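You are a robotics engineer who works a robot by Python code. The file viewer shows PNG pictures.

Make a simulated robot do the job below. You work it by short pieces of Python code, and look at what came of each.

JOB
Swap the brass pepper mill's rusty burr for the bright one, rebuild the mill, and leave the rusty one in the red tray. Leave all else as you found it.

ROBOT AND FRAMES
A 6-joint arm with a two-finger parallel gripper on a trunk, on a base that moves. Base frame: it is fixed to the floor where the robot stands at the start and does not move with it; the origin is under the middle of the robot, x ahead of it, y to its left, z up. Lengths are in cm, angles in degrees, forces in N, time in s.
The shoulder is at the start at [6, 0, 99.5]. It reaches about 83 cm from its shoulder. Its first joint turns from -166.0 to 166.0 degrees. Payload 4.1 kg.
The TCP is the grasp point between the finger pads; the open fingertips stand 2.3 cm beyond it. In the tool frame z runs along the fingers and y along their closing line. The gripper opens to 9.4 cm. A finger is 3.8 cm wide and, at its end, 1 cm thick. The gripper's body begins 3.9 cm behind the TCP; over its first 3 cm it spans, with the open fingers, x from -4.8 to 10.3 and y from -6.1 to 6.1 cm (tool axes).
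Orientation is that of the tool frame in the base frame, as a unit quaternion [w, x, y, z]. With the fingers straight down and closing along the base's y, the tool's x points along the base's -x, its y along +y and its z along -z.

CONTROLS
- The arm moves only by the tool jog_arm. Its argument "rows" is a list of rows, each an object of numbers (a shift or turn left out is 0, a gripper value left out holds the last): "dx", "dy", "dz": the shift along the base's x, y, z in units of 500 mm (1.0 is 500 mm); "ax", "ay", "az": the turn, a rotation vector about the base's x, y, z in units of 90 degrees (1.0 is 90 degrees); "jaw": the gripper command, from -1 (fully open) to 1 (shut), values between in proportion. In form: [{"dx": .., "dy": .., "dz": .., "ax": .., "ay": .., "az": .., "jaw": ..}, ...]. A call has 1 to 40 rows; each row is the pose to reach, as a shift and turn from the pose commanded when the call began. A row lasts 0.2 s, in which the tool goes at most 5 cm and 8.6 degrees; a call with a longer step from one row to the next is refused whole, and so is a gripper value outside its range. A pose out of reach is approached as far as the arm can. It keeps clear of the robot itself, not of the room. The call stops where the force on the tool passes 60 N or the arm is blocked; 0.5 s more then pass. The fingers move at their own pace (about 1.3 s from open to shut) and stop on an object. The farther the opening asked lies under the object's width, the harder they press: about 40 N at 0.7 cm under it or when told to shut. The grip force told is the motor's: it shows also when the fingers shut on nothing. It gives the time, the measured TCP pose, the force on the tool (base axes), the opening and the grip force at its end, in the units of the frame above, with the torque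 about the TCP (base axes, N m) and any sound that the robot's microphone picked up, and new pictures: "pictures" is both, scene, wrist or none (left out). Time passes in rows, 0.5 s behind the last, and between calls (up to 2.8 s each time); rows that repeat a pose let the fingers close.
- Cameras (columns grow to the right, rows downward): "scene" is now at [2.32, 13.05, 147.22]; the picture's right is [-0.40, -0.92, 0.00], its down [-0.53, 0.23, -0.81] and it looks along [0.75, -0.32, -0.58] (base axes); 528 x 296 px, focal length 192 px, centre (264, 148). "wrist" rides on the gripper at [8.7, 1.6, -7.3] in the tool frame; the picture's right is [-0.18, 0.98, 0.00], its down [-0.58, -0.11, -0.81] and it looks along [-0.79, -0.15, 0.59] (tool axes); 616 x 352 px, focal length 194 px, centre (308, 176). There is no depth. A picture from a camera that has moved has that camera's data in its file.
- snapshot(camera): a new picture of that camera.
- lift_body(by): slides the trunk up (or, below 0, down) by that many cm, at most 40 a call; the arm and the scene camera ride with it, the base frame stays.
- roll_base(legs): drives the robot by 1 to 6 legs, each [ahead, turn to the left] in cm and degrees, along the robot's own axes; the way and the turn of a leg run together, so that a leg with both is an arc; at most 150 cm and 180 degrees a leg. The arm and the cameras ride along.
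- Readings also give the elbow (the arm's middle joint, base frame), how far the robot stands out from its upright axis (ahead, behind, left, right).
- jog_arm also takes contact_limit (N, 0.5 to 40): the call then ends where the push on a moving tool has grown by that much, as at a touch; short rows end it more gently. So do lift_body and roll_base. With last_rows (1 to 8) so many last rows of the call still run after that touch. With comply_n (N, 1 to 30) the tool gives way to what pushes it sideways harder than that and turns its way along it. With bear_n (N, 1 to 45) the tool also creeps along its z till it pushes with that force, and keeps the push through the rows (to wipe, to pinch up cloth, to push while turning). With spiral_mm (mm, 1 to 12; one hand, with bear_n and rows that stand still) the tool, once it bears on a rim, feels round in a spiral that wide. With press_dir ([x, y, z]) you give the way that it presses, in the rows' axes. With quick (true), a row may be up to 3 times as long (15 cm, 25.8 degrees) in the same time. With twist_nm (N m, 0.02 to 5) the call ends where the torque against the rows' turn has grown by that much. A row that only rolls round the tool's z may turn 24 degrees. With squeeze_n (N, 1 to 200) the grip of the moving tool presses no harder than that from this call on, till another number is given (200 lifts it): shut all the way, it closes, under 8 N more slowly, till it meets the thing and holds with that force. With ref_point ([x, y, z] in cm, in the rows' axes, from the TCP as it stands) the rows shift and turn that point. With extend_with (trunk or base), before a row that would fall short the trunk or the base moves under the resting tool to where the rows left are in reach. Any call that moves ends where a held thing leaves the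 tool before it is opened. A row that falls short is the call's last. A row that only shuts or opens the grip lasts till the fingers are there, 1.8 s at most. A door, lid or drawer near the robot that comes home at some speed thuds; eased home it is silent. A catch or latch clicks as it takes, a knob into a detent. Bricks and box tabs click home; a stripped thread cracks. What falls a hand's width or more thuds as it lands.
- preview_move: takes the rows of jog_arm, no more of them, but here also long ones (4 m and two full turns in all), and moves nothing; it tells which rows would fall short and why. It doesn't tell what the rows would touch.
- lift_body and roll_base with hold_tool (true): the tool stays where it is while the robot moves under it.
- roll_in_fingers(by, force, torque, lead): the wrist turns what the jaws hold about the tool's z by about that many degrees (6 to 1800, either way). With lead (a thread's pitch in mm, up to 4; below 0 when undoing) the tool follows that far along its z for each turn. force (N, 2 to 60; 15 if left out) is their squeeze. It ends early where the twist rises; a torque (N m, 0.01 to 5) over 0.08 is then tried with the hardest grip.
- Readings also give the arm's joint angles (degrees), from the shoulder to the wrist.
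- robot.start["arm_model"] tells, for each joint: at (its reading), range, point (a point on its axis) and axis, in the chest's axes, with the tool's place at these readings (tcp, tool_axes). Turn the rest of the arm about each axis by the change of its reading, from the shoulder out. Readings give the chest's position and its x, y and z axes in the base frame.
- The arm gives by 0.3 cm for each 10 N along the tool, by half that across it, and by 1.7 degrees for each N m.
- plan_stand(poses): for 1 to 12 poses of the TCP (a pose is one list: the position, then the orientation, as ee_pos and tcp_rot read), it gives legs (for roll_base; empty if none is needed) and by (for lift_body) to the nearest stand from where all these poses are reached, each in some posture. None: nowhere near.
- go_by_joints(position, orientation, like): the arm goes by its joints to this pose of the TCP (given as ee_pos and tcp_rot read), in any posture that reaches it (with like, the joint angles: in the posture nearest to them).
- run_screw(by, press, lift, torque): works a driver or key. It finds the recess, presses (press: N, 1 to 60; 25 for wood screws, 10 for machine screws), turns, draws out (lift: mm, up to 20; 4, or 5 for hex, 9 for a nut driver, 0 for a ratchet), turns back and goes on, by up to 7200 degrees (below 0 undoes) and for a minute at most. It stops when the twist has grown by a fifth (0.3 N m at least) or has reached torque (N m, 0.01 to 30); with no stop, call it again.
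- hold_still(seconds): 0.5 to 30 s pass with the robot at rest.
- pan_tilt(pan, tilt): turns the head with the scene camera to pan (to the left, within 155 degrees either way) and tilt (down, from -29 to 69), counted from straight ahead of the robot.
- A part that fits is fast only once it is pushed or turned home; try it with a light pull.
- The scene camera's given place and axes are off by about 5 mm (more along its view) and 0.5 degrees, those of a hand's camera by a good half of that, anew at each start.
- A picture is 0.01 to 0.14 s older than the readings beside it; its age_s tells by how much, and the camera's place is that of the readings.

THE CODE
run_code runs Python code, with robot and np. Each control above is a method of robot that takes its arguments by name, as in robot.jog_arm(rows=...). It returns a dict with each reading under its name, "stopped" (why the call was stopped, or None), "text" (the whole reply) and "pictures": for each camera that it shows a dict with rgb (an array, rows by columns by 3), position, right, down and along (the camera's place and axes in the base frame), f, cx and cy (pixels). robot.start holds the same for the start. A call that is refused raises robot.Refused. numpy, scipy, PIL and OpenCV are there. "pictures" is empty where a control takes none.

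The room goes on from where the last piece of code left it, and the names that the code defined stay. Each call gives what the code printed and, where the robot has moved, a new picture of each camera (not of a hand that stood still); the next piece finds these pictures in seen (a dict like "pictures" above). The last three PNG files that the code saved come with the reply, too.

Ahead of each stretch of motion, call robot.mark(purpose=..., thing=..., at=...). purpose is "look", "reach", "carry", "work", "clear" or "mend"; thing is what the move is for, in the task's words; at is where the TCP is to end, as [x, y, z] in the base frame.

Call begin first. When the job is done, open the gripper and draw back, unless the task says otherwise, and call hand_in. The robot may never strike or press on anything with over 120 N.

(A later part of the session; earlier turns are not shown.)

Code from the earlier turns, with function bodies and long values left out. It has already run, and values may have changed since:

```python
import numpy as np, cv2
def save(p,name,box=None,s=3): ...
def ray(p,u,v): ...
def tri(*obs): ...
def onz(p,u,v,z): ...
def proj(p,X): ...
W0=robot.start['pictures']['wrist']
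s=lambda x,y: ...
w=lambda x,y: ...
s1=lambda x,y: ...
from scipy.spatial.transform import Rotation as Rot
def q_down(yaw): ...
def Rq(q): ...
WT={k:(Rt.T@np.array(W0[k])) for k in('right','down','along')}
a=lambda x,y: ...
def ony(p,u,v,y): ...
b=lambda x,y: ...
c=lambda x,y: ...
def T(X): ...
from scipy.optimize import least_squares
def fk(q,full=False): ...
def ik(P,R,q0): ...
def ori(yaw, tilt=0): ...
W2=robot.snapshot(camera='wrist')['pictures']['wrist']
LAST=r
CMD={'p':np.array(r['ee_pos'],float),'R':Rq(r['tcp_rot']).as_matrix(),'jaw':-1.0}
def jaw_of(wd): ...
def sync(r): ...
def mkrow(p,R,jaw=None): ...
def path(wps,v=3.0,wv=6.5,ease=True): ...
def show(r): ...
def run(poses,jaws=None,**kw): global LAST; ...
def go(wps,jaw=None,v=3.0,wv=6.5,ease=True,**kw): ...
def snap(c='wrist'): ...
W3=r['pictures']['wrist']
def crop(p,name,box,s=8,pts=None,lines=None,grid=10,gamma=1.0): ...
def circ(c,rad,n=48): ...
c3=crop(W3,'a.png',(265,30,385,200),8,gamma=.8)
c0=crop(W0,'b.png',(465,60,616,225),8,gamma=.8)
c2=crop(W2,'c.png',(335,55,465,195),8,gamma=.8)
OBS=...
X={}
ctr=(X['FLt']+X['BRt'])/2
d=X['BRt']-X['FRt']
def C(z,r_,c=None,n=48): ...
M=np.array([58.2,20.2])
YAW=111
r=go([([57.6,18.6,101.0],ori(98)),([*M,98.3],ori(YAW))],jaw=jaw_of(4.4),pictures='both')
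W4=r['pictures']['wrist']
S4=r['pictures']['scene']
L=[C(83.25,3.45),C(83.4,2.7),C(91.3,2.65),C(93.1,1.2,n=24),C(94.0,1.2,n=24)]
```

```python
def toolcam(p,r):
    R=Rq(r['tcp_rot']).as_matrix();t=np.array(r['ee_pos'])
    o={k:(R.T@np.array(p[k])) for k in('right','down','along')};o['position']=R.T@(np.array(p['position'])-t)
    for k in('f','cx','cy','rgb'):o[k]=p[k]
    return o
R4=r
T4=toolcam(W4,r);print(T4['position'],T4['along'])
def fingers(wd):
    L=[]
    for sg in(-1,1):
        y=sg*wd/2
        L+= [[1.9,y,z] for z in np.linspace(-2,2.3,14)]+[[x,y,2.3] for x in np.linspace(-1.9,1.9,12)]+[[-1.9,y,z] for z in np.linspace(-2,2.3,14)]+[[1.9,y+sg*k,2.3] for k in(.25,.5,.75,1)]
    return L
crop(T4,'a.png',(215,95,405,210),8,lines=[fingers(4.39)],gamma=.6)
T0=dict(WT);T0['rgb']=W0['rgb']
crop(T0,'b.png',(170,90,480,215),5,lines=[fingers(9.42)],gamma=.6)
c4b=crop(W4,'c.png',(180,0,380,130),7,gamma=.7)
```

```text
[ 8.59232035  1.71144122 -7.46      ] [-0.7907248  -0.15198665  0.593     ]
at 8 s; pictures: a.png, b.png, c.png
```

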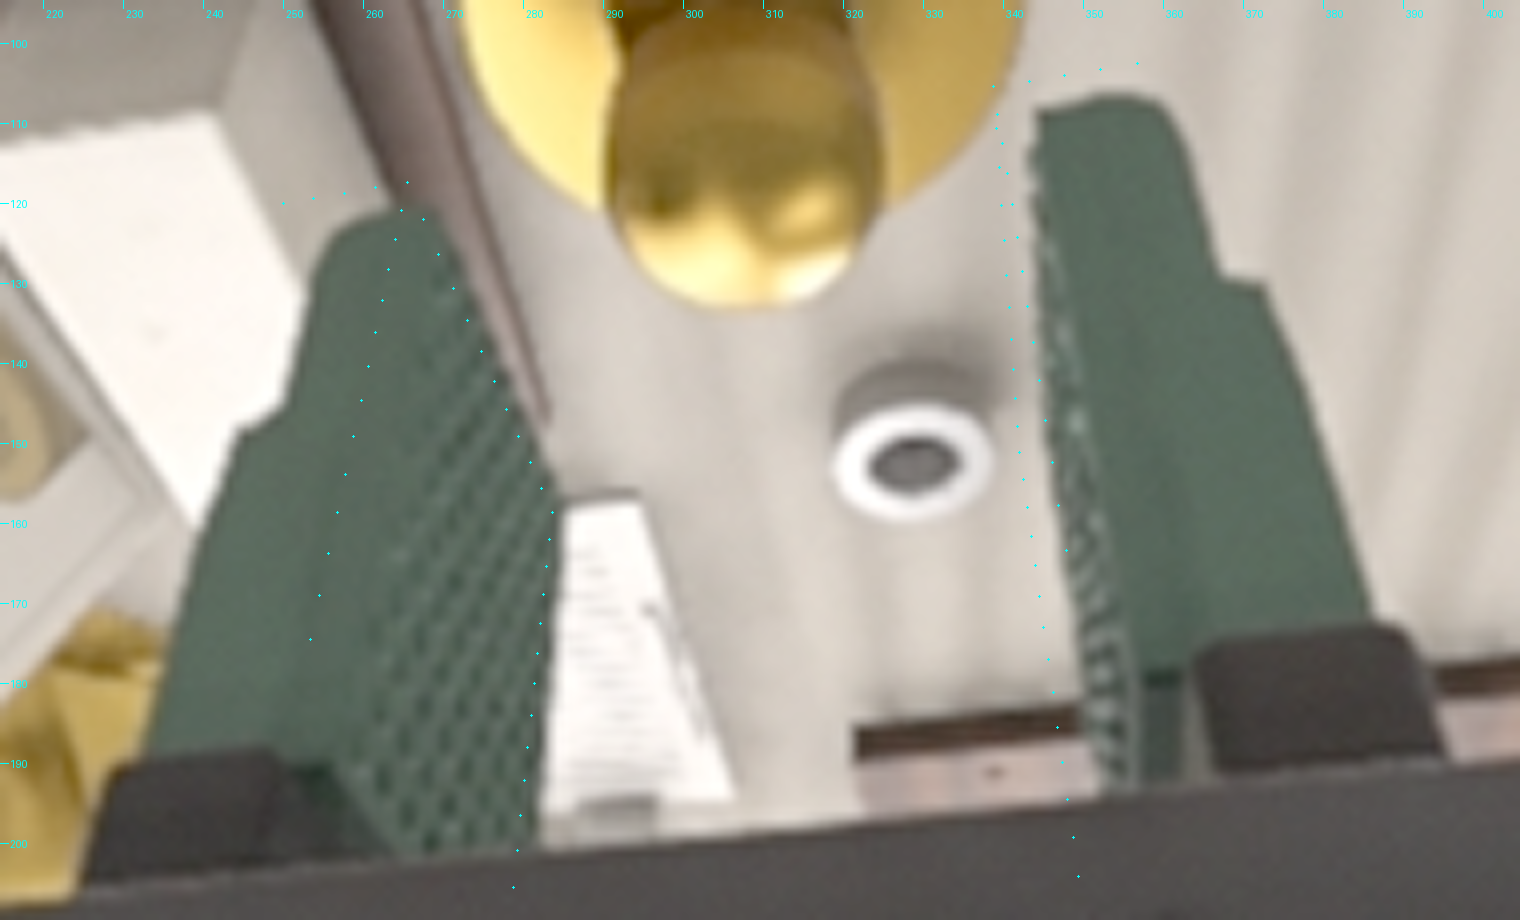

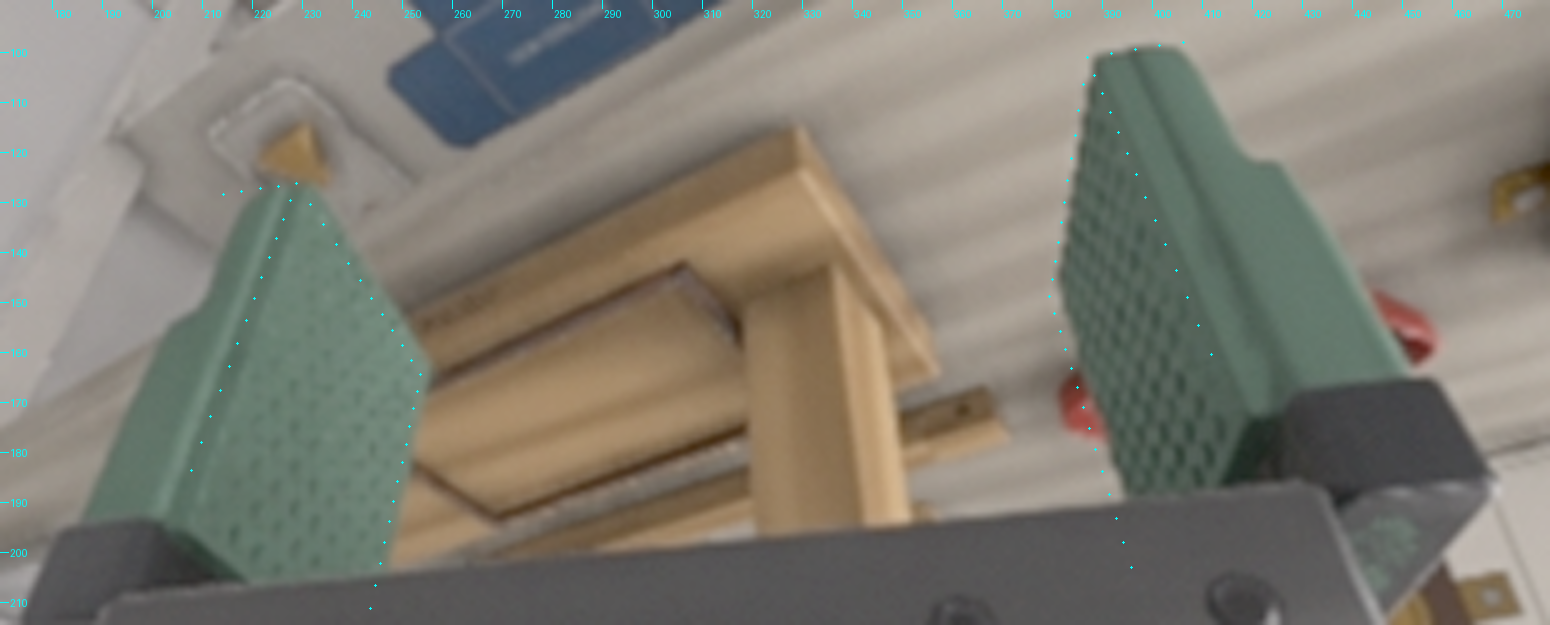

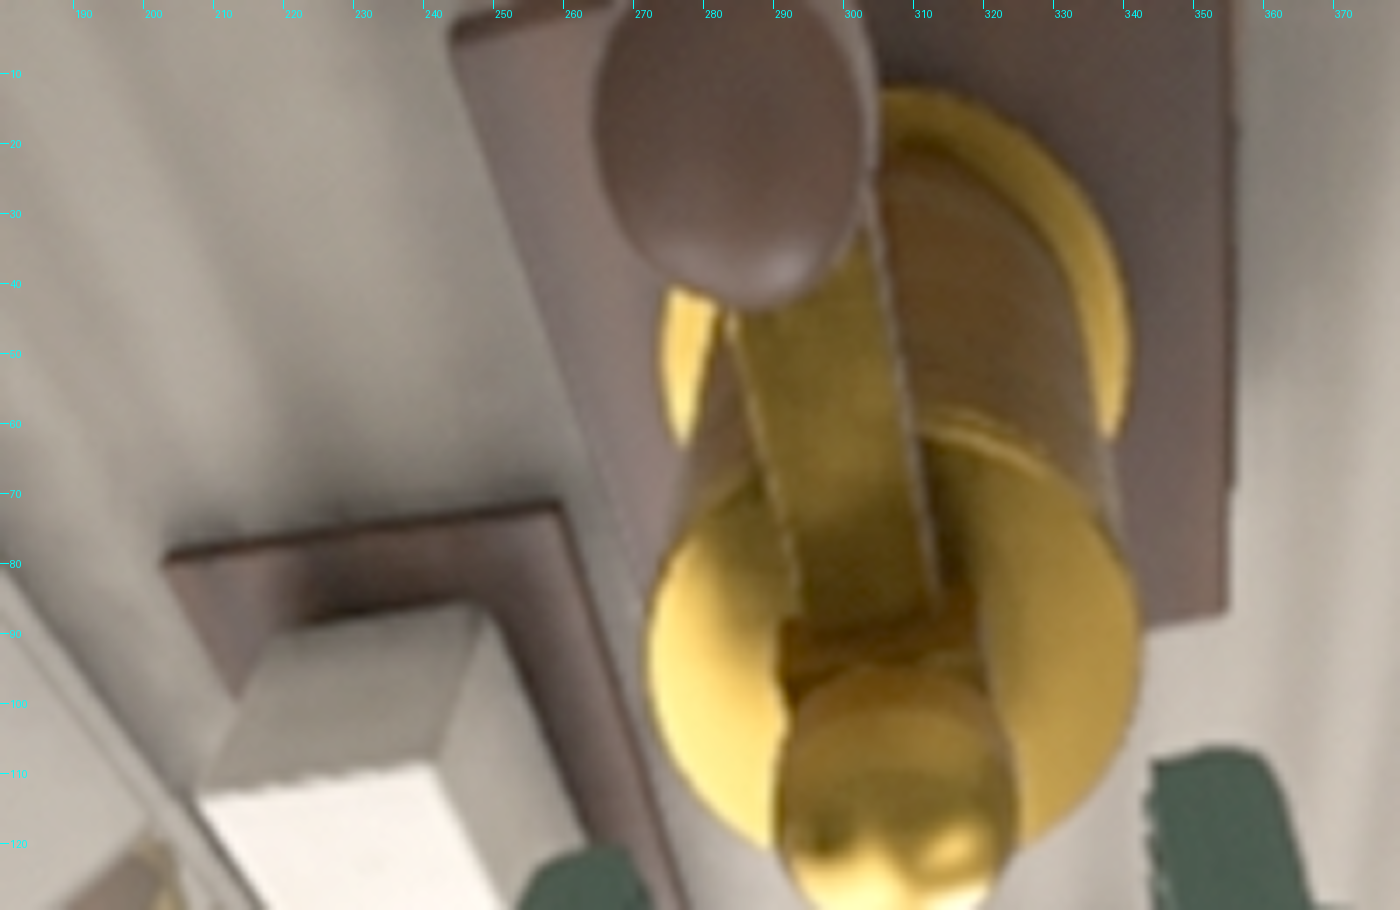

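```python
def camR(p): 
    A=np.array([p['right'],p['down'],p['along']]).T;U,_,Vt=np.linalg.svd(A);return U@Vt
RC=np.diag([-1.,1,-1]).T@camR(W0)   # camera axes in the tool frame (nominal start pose)
PC=np.array([8.7,1.6,-7.3])
def tcp_from(p):
    R=camR(p)@RC.T;return (np.array(p['position'])-R@PC).round(2),R
for p,cm in((W0,[41.2,-12.4,98.19]),(W2,[51.53,5.24,98.15]),(W3,[55,12.5,102]),(W4,[58.2,20.2,98.3])):
    t,R=tcp_from(p);print(t,cm,(Rot.from_matrix(R)*Rot.from_quat([0,1,0,0]).inv()).as_euler('zyx',degrees=True).round(2))
q=np.array(R4['joint angles']);p_,R_=fk(q);A=np.array(R4['chest axes']).T;print(np.array(R4['chest position'])+A@p_,R4['chest position'])
for i in range(3):
    rr=robot.snapshot(camera='wrist');print(rr.get('ee_pos'),rr['pictures']['wrist']['position'])
OBS['FLt'].append(c4b(1228,612));OBS['BRt'].append(c4b(449,43))
OBS['knob']=[c0(608,1170),c3(140,838),c4b(730,135)]
for k,o in OBS.items(): print(k,tri(*o))
def corr(p,x):
    R=camR(p)@RC.T;Rc=camR(p)@Rot.from_rotvec(np.radians(x[3:6])).as_matrix()
    o=dict(p);o['position']=np.array(p['position'])+R@x[:3];o['right'],o['down'],o['along']=Rc.T;return o
keys=['FLt','FRt','BRt','FLb','FRb','screw','knob']
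def res(x):
    cx_,cy_,zt,zb,hw,ang=x[6:12];ca,sa=np.cos(np.radians(ang)),np.sin(np.radians(ang))
    P=lambda n,t,z:np.array([cx_+ca*n-sa*t,cy_+sa*n+ca*t,z])
    pts=dict(FLt=P(-hw,hw,zt),FRt=P(-hw,-hw,zt),BRt=P(hw,-hw,zt),FLb=P(-hw,hw,zb),FRb=P(-hw,-hw,zb),screw=x[12:15],knob=x[15:18])
    out=[]
    for k in keys:
        for p,u,v in OBS[k]: out+=list((proj(corr(p,x),pts[k])-[u,v])/(.6 if k!='knob' else 1.2))
    # fingertips
    Tn=dict(position=PC+x[:3],f=193.6,cx=308,cy=176);Tn['right'],Tn['down'],Tn['along']=(RC@Rot.from_rotvec(np.radians(x[3:6])).as_matrix()).T
    for Xf,uv in (([1.9,4.71,2.3],(388.2,100.3)),([-1.9,-4.71,2.3],(256.3,161.5)),([1.9,2.195,2.3],(343.6,107.8)),([-1.9,-2.195,2.3],(284.7,155.5))):
        out+=list((proj(Tn,Xf)-uv)/1.2)
    return np.r_[out,x[:3]/.2,x[3:6]/.3]
o=least_squares(res,np.r_[np.zeros(6),58.2,20.2,83.1,78.1,4.75,21.7,60.5,14.4,78.2,60.2,14.7,93.7]);print(o.x.round(2),np.sqrt(np.mean(o.fun**2)))
print(np.sqrt(np.diag(np.linalg.inv(o.jac.T@o.jac))).round(2))
XC=o.x[:6].copy()
```

```text
[ 41.17 -12.43  98.22] [41.2, -12.4, 98.19] [ 0.  0. -0.]
[51.37  5.38 98.12] [51.53, 5.24, 98.15] [21.7  -0.04 -0.04]
[ 54.9   12.43 102.1 ] [55, 12.5, 102] [62.06  0.    0.2 ]
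[58.02 20.31 98.21] [58.2, 20.2, 98.3] [ 1.1099e+02 -1.0000e-01 -1.0000e-02]
[58.07023591 20.3680504  98.07035796] [8.63, 1.75, 99.43]
None [ 59.63  11.62 105.51]
None [ 59.63  11.62 105.51]
None [ 59.63  11.62 105.51]
FLt (array([51.88, 22.77, 83.21]), [0.04, 0.05, 0.03, 0.05])
FRt (array([55.47, 13.93, 82.98]), [0.07, 0.08, 0.06])
BRt (array([64.45, 17.44, 82.98]), [0.06, 0.06, 0.03, 0.05])
FLb (array([51.79, 22.61, 78.18]), [0.0, 0.08, 0.08])
FRb (array([55.4 , 13.87, 78.03]), [0.06, 0.05, 0.02])
screw (array([60.52, 14.44, 78.11]), [0.09, 0.03, 0.06])
knob (array([60.27, 14.8 , 93.66]), [0.02, 0.08, 0.07])
[ 1.100e-01 -7.000e-02 -2.100e-01 -3.000e-01  4.000e-02 -2.000e-01
  5.827e+01  2.022e+01  8.318e+01  7.799e+01  4.850e+00  2.191e+01
  6.074e+01  1.449e+01  7.815e+01  6.038e+01  1.486e+01  9.386e+01] 0.7290369972752725
[0.06 0.05 0.07 0.15 0.14 0.11 0.06 0.05 0.14 0.17 0.02 0.22 0.15 0.12
 0.26 0.07 0.08 0.17]
at 8 s; pictures: none, as the robot has not moved
```

```python
CMD['p']=CMD['p']+np.array([-0.16,0.12,-0.05])
K=lambda p:corr(p,XC)
M=np.array([58.27,20.22])
L=[C(91.45,2.7),C(93.2,1.25,n=32),C(94.2,1.25,n=32)]
crop(K(W4),'a.png',(260,50,355,145),10,lines=L,pts=[[*M,94.7]],gamma=.7)
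crop(K(W3),'b.png',(295,110,360,175),14,lines=L,pts=[[*M,94.7]],gamma=.7)
crop(K(W0),'c.png',(545,150,616,215),14,lines=L,pts=[[*M,94.7]],gamma=.7)
```

```text
at 8 s; pictures: a.png, b.png, c.png
```

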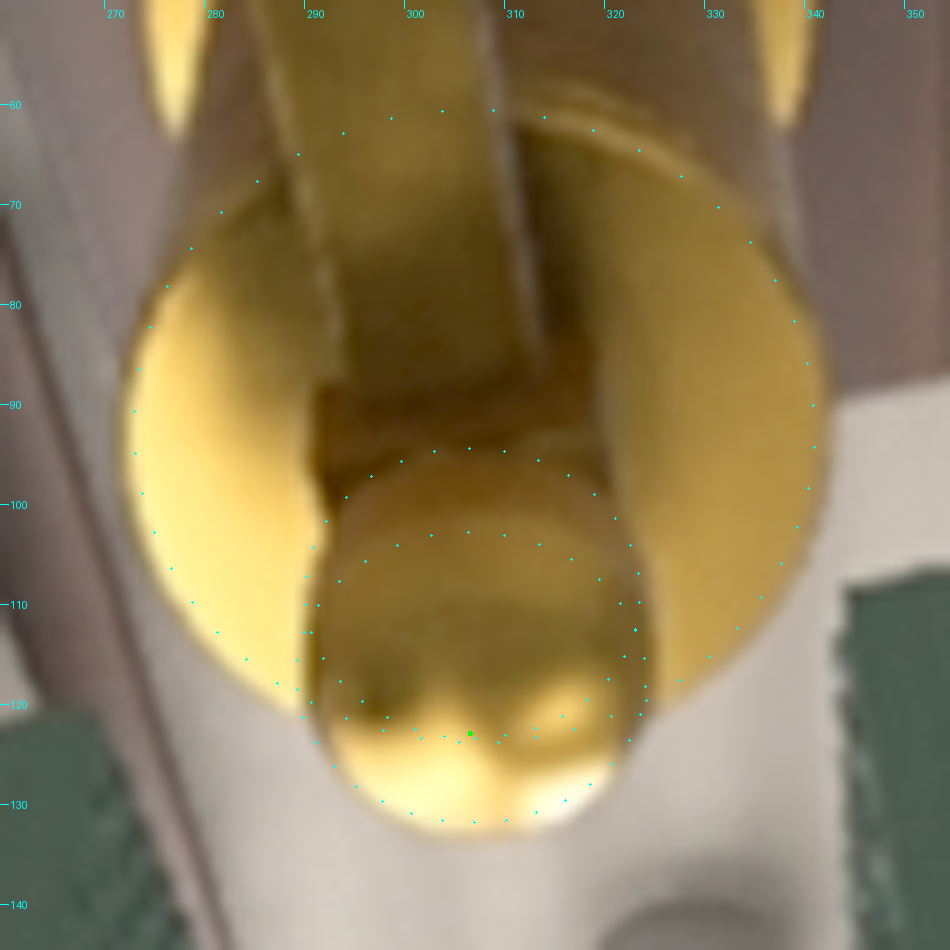

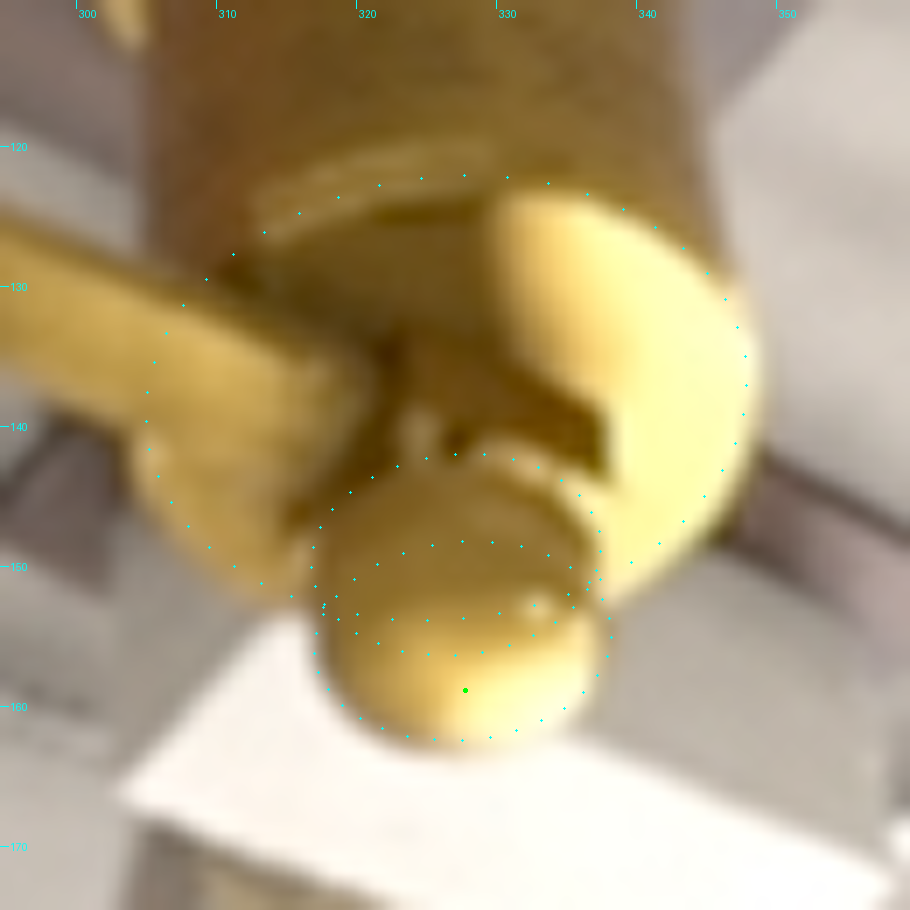

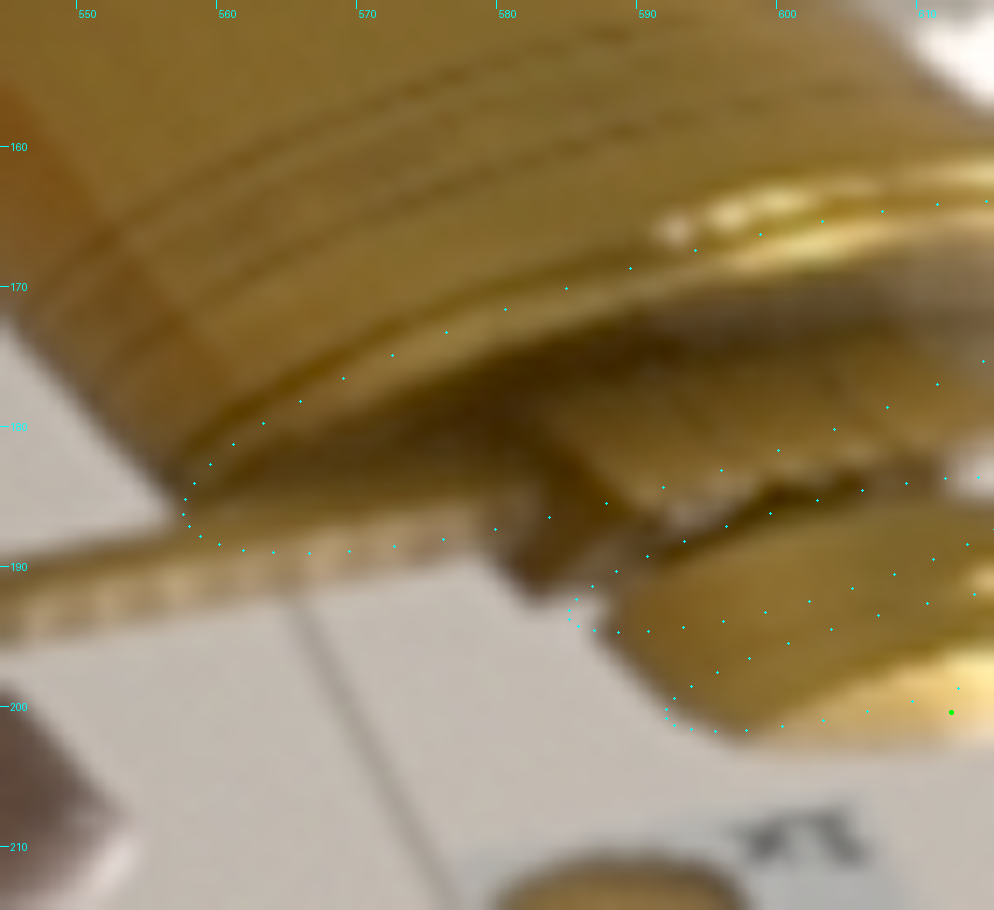

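```python
def true(r):
    return tcp_from(r['pictures']['wrist'])[0]
M=np.array([58.26,20.25])
ZN=95.75
ps=path([([*M,ZN],ori(YAW))],v=1.2)
r=run(ps+[ps[-1]],[jaw_of(3.4)]*len(ps)+[1.0],squeeze_n=30,pictures='wrist')
W5=r['pictures']['wrist'];print(true(r))
crop(K(W5),'a.png',(235,70,385,205),8,lines=[C(93.35,1.22,n=32),C(94.3,1.22,n=32)],gamma=.7)
```

```text
t 9.8 pos [58.29, 20.13, 95.66] cmd [58.26 20.25 95.75] roterr [0.   0.   0.19] F [-0.8, -0.6, 0.2] T [-0.06, 0.13, -0.01] w 2.54 gf 21.3 q [1.4, 23.6, 0.0, 95.6, -0.2, 60.9, -90.7] stop None
    ["joints allow a turn about the tool's z of: [260.0, -80.0]"]
[58.33 20.1  95.83]
at 10 s; pictures: scene, wrist, a.png
```

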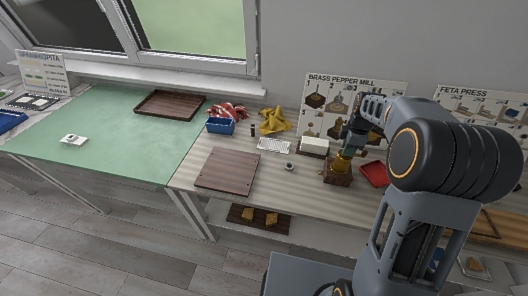

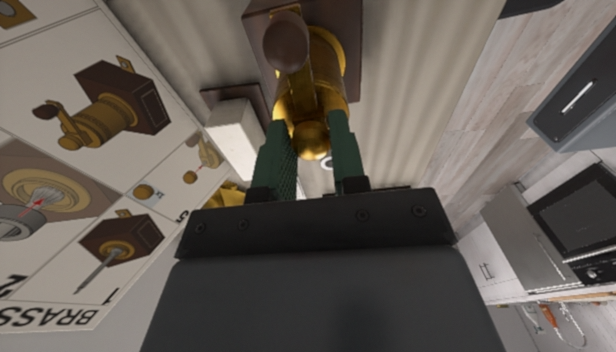

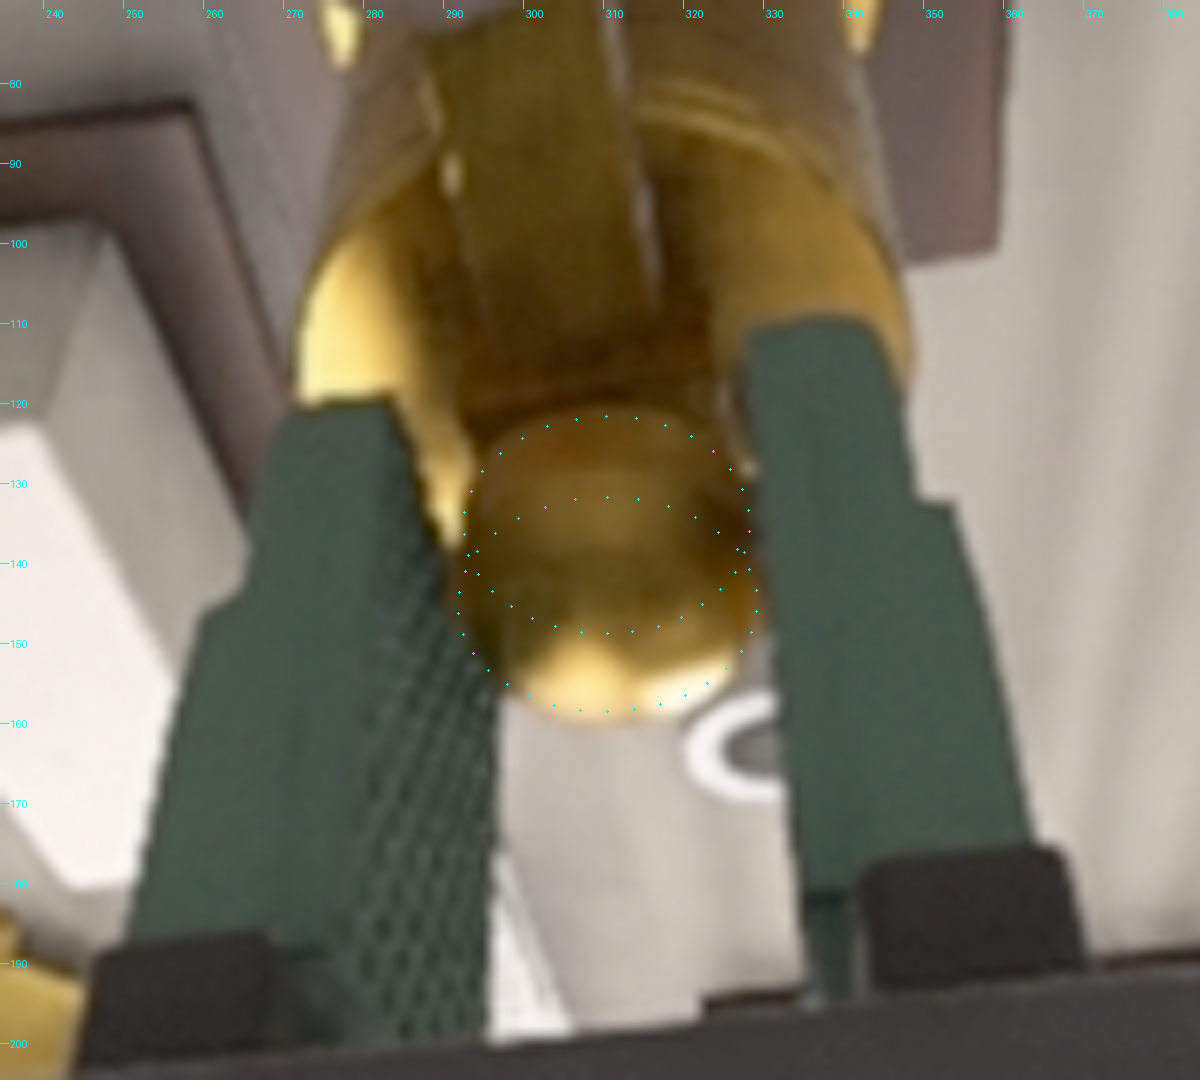

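```python
PN=CMD['p'].copy()
robot.mark(purpose="work",thing="top nut of the pepper mill",at=[58.3,20.2,98.3])
ps=[(PN+[0,0,dz],ori(YAW)) for dz in (.15,.3,.5,.7,.9,1.2,1.6,2.0,2.5)]
r=run(ps,contact_limit=16,pictures='wrist')
W6=r['pictures']['wrist'];print(true(r))
crop(K(W6),'a.png',(235,50,385,205),8,gamma=.7)
```

```text
t 12.2 pos [58.34, 20.01, 97.75] cmd [58.34 20.01 97.75] roterr [0. 0. 0.] F [0.3, -0.3, -0.7] T [0.03, -0.02, 0.0] w 0.45 gf 0.0 q [1.4, 22.1, 0.0, 94.0, -0.1, 63.6, -90.7] stop stopped in row 9: the held thing left the tool; the commanded pose is now the measured one
    ["joints allow a turn about the tool's z of: [260.0, -80.0]", 'stopped in row 9: the held thing left the tool; the commanded pose is now the measured one']
[58.35 20.11 97.83]
at 12 s; pictures: scene, wrist, a.png
```

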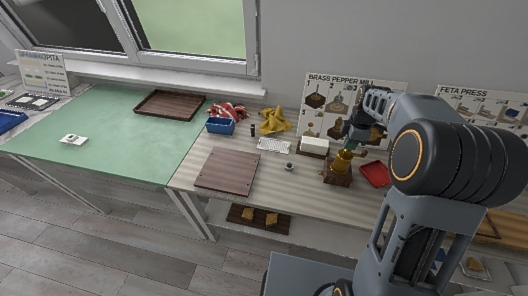

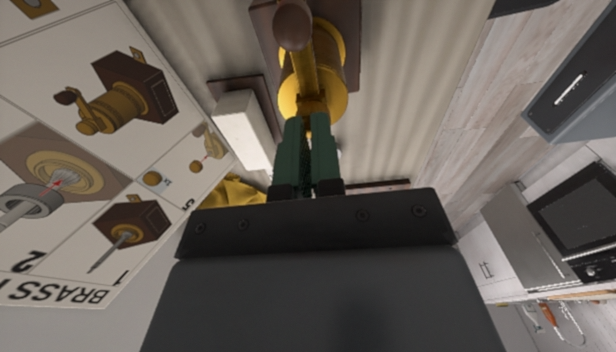

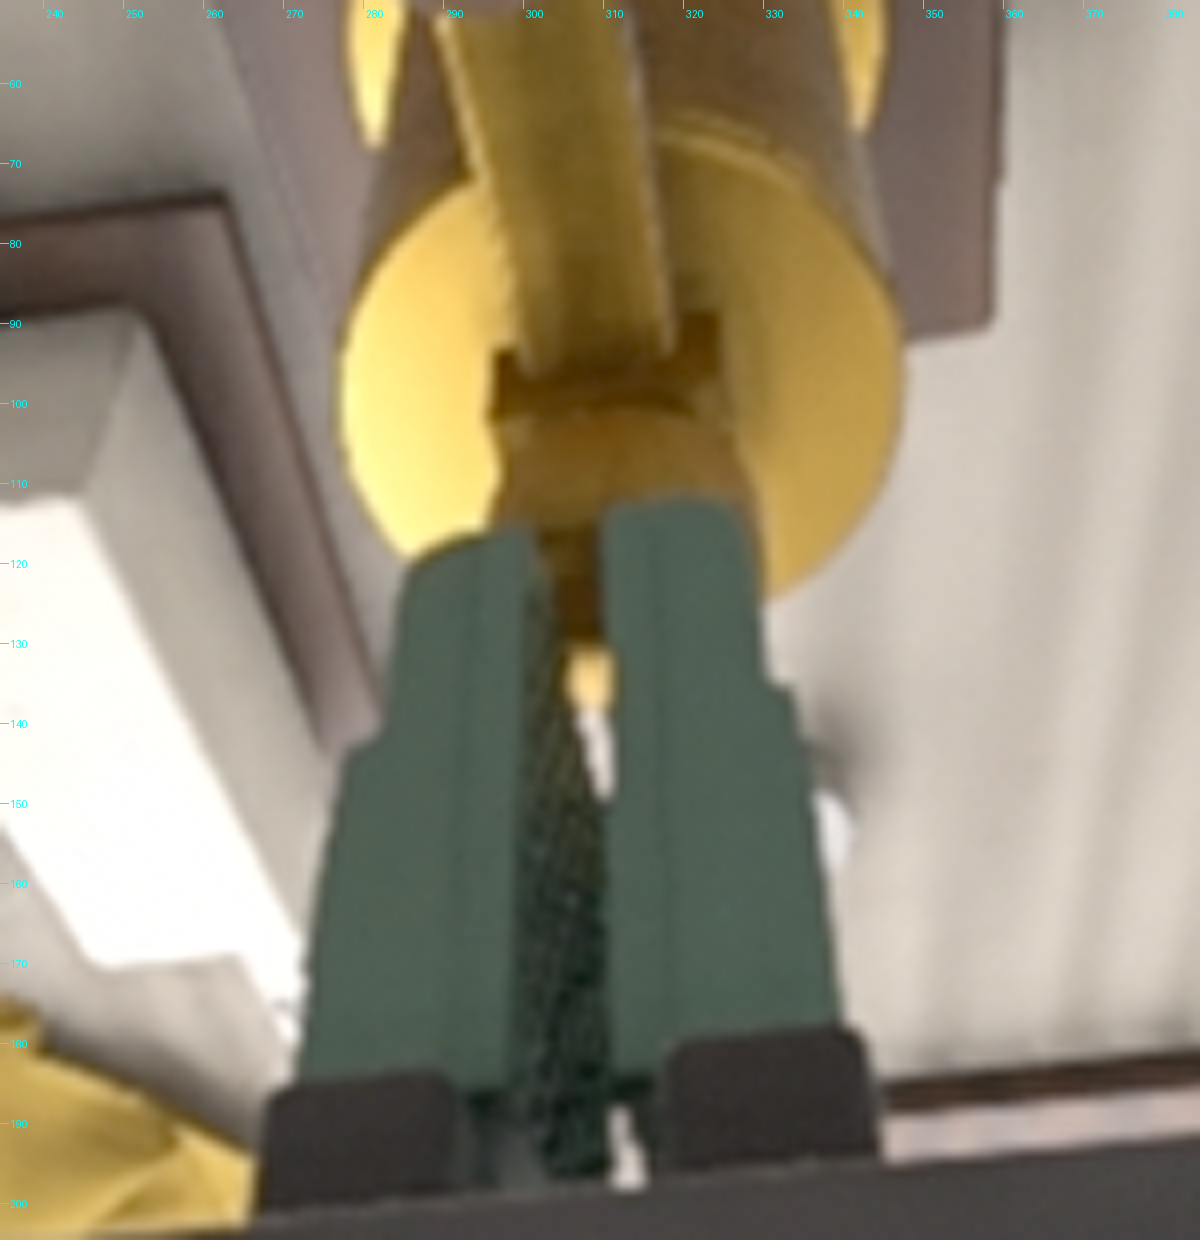

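```python
crop(K(W6),'a.png',(270,70,355,150),12,lines=[C(93.35,1.25,n=32),C(94.3,1.25,n=32),C(91.45,2.7)],gamma=.7)
# flat view of the card from the wrist pictures
TL=np.array([84.11,49.88,103.84]);TR=np.array([96.06,10.79,105.1]);BL=np.array([69.82,43.93,78.2]);BR=np.array([84.62,5.04,78.2])
crop(W6,'b.png',(135,110,235,200),12,grid=0)
crop(W5,'c.png',(60,120,235,320),6,grid=0)
print(r['text'])
```

```text
time_s: 12.2
ee_pos: [58.34, 20.01, 97.75]
tcp_rot: [-0.002, 0.824, -0.567, 0.002]
wrist_force: [0.3, -0.3, -0.7]
ft_torque: [0.03, -0.02, 0.0]
grip_width: 0.45
grip_force: 0.0
joint angles: [1.4, 22.1, 0.0, 94.0, -0.1, 63.6, -90.7]
elbow: [28.38, 9.16, 127.33]
joints allow a turn about the tool's z of: [260.0, -80.0]
trunk travel left (down, up): [-42.5, 16.5]
robot x, y, heading: [8.82, 1.62, 21.8]
stands out: [57.8, 26.1, 29.3, 26.8]
chest position: [8.62, 1.75, 99.44]
chest axes: [[0.9293, 0.3692, 0.0002], [-0.3692, 0.9293, 0.0], [-0.0002, -0.0001, 1.0]]
head pan, tilt: [12.0, 48.0]
stopped in row 9: the held thing left the tool; the commanded pose is now the measured one
at 12 s; pictures: a.png, b.png, c.png
```

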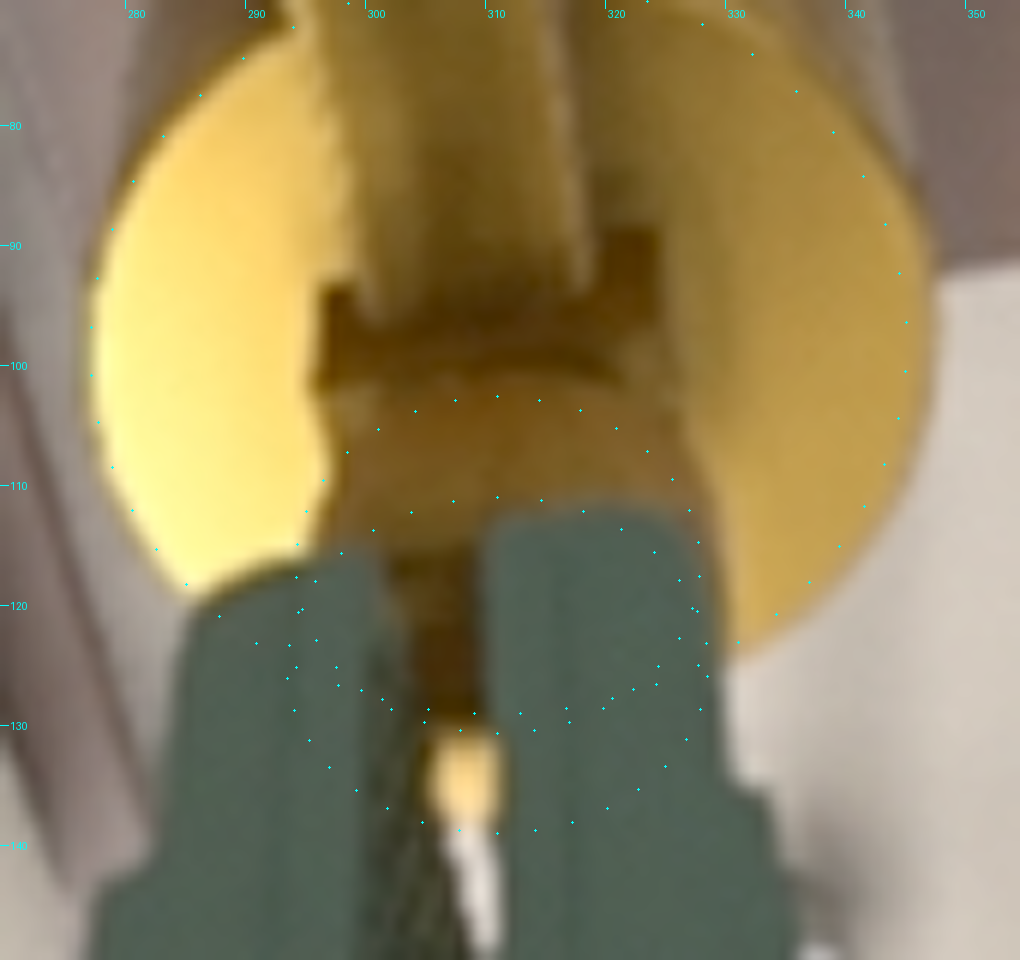

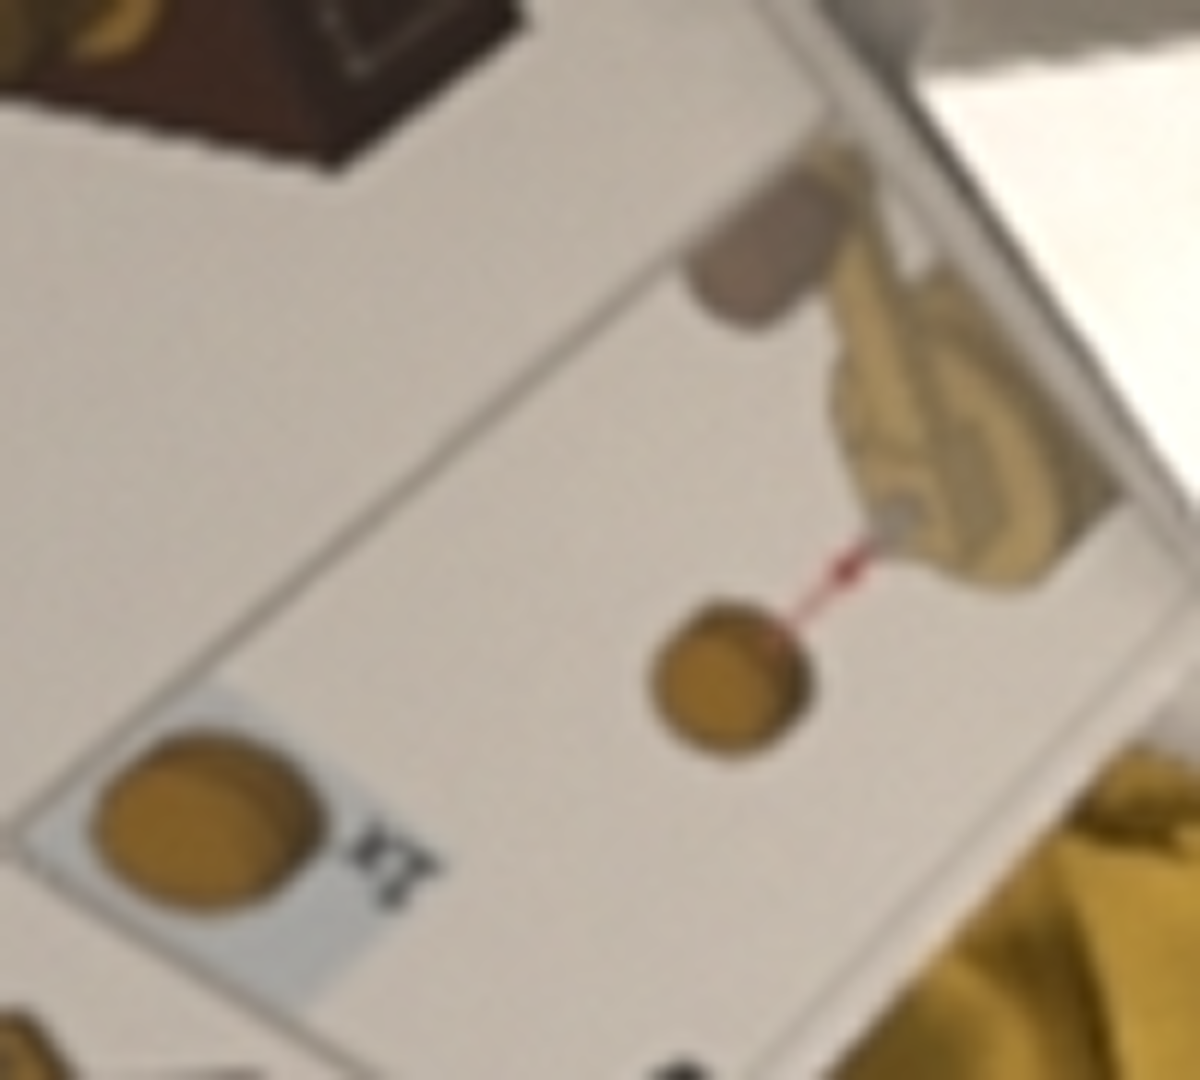

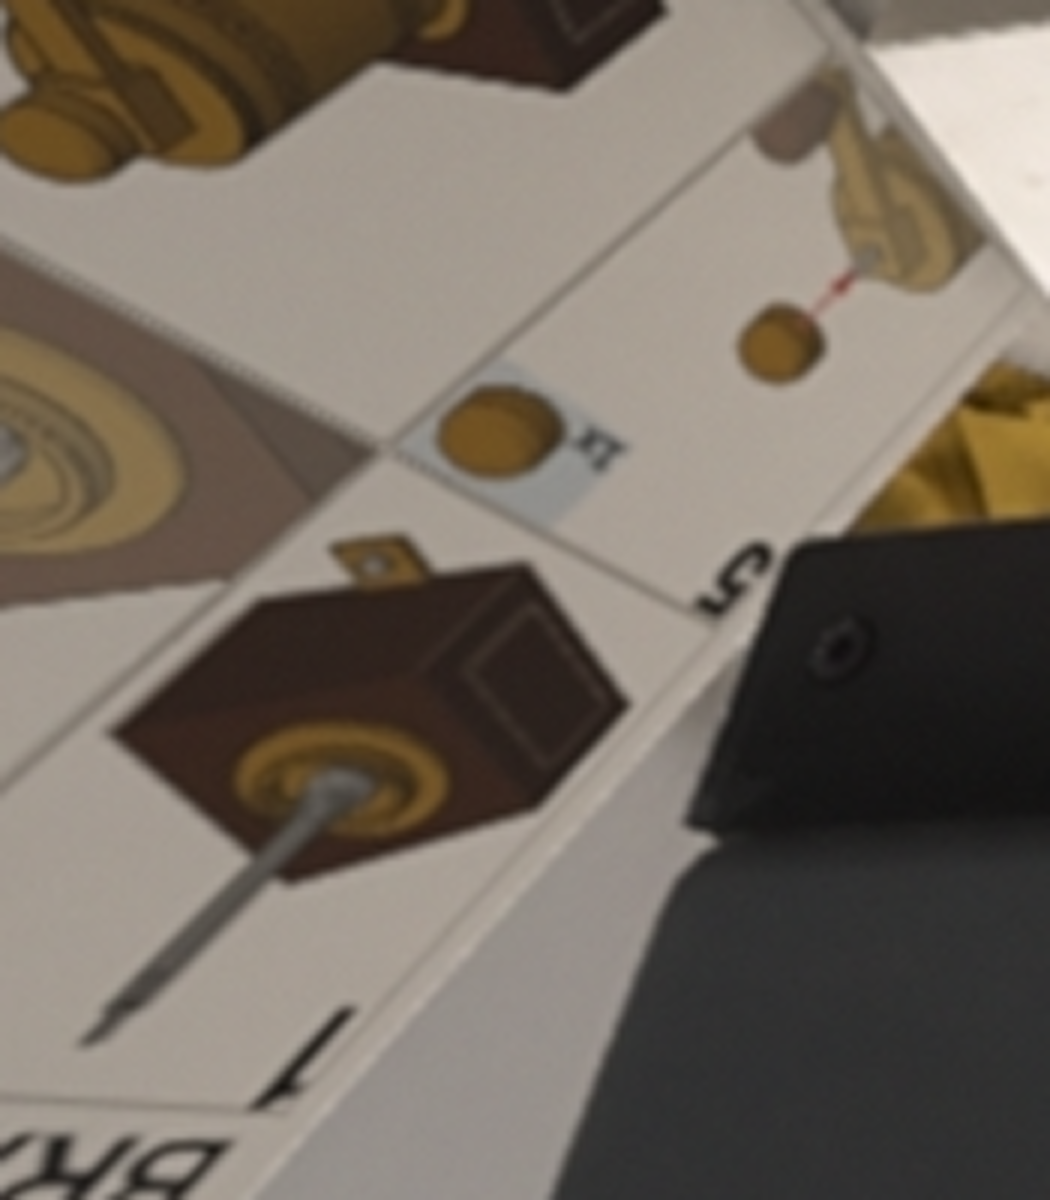

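```python
def resync(r=None):
    """after a stop the commanded pose is the measured one: take the mean of the reading and the camera's data"""
    p=snap();t,R=tcp_from(p);CMD['p']=(np.array(t)+np.array((r or LAST)['ee_pos']))/2;CMD['R']=R;return p
resync()
robot.mark(purpose="mend",thing="top nut of the pepper mill",at=[58.3,20.2,95.5])
ZN=95.5
ps=[(CMD['p'].copy(),CMD['R'])]+path([([*M,ZN],ori(YAW))],v=1.0)
r=run(ps+[ps[-1]]*3,[jaw_of(3.6)]*len(ps)+[1.0]*3,squeeze_n=70,pictures='wrist')
W7=r['pictures']['wrist'];print(true(r))
crop(K(W7),'a.png',(235,70,385,205),8,lines=[C(93.2,1.27,n=32),C(94.3,1.27,n=32)],gamma=.7)
```

```text
t 15.5 pos [58.23, 20.3, 95.41] cmd [58.26 20.25 95.5 ] roterr [-0.19  0.13 -0.06] F [-3.0, -0.8, 0.9] T [0.0, -0.02, -0.02] w 2.48 gf 39.5 q [1.1, 23.9, 0.0, 95.6, -0.3, 60.6, -90.4] stop None
    ['mean force: [-3.1, -1.13, 0.24]', "joints allow a turn about the tool's z of: [260.0, -80.0]"]
[58.18 20.3  95.49]
at 16 s; pictures: scene, wrist, a.png
```

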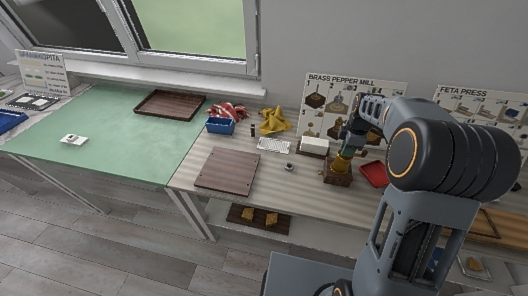

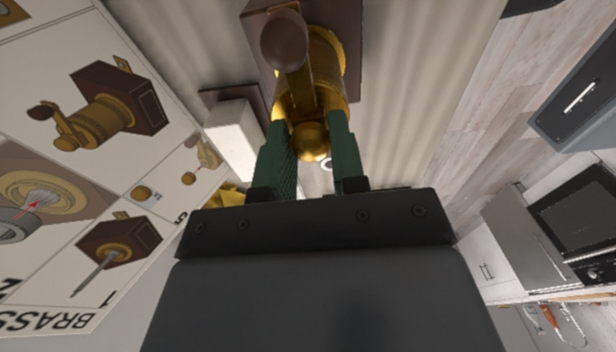

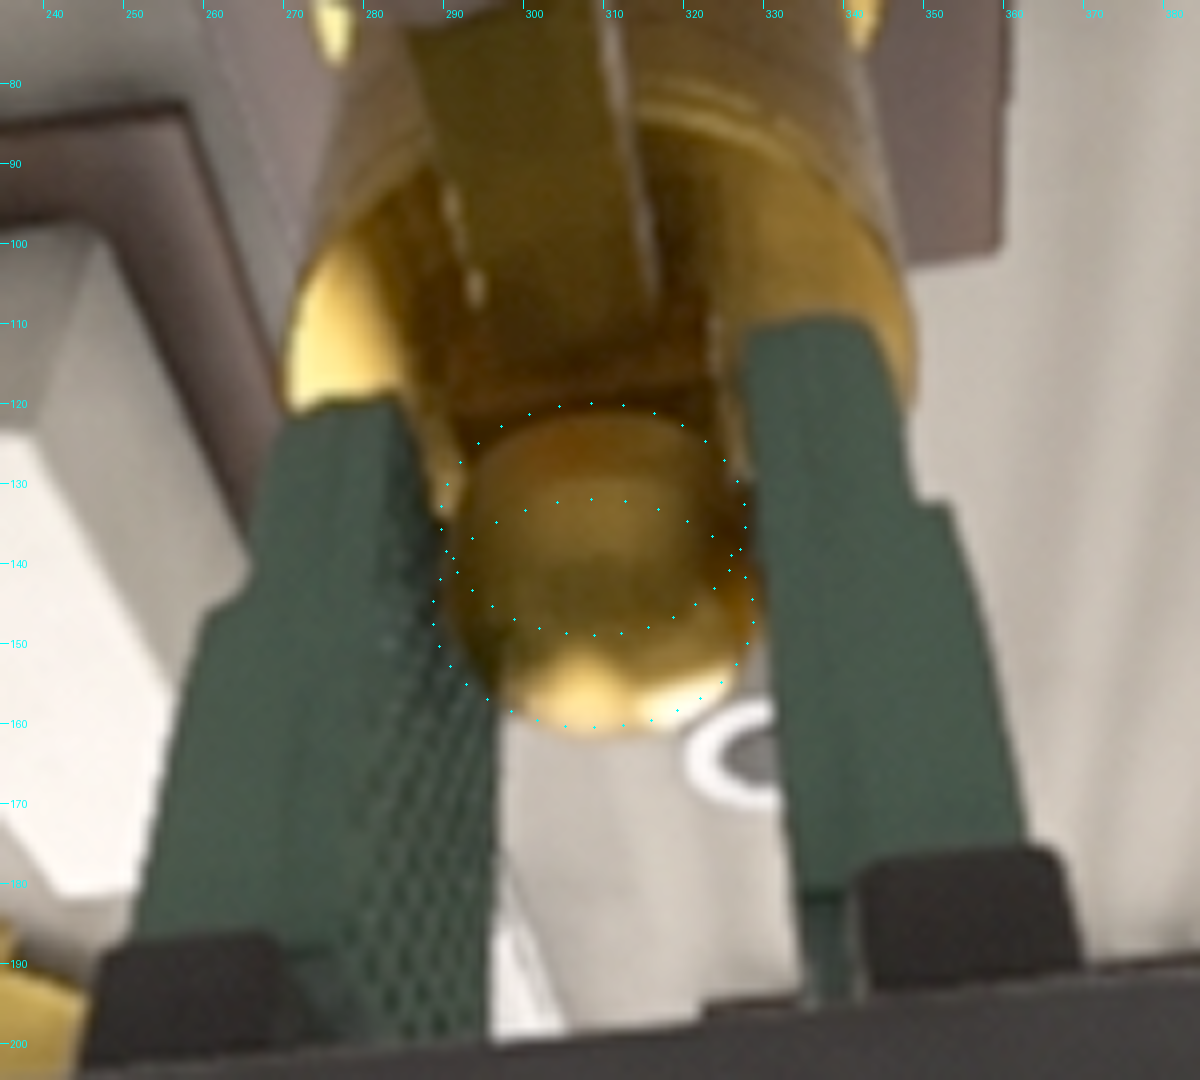

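```python
PN=CMD['p'].copy()+[-0.04,-0.015,0]
robot.mark(purpose="work",thing="top nut of the pepper mill",at=[58.2,20.2,96.1])
ps=[(PN+[0,0,dz],ori(YAW)) for dz in (.15,.3,.45,.6)]
r=run(ps,contact_limit=25,pictures='wrist')
W8=r['pictures']['wrist'];print(true(r))
crop(K(W8),'a.png',(235,70,385,205),8,lines=[C(93.2,1.27,n=32),C(94.3,1.27,n=32)],gamma=.7)
```

```text
t 16.5 pos [58.23, 20.3, 95.42] cmd [58.22 20.24 96.1 ] roterr [-0.28  0.19 -0.06] F [-1.3, -1.6, -15.6] T [0.03, -0.09, -0.01] w 2.5 gf 40.5 q [1.1, 23.8, 0.0, 95.7, -0.3, 60.8, -90.4] stop None
    ["joints allow a turn about the tool's z of: [260.0, -80.0]"]
[58.18 20.3  95.5 ]
at 17 s; pictures: scene, wrist, a.png
```

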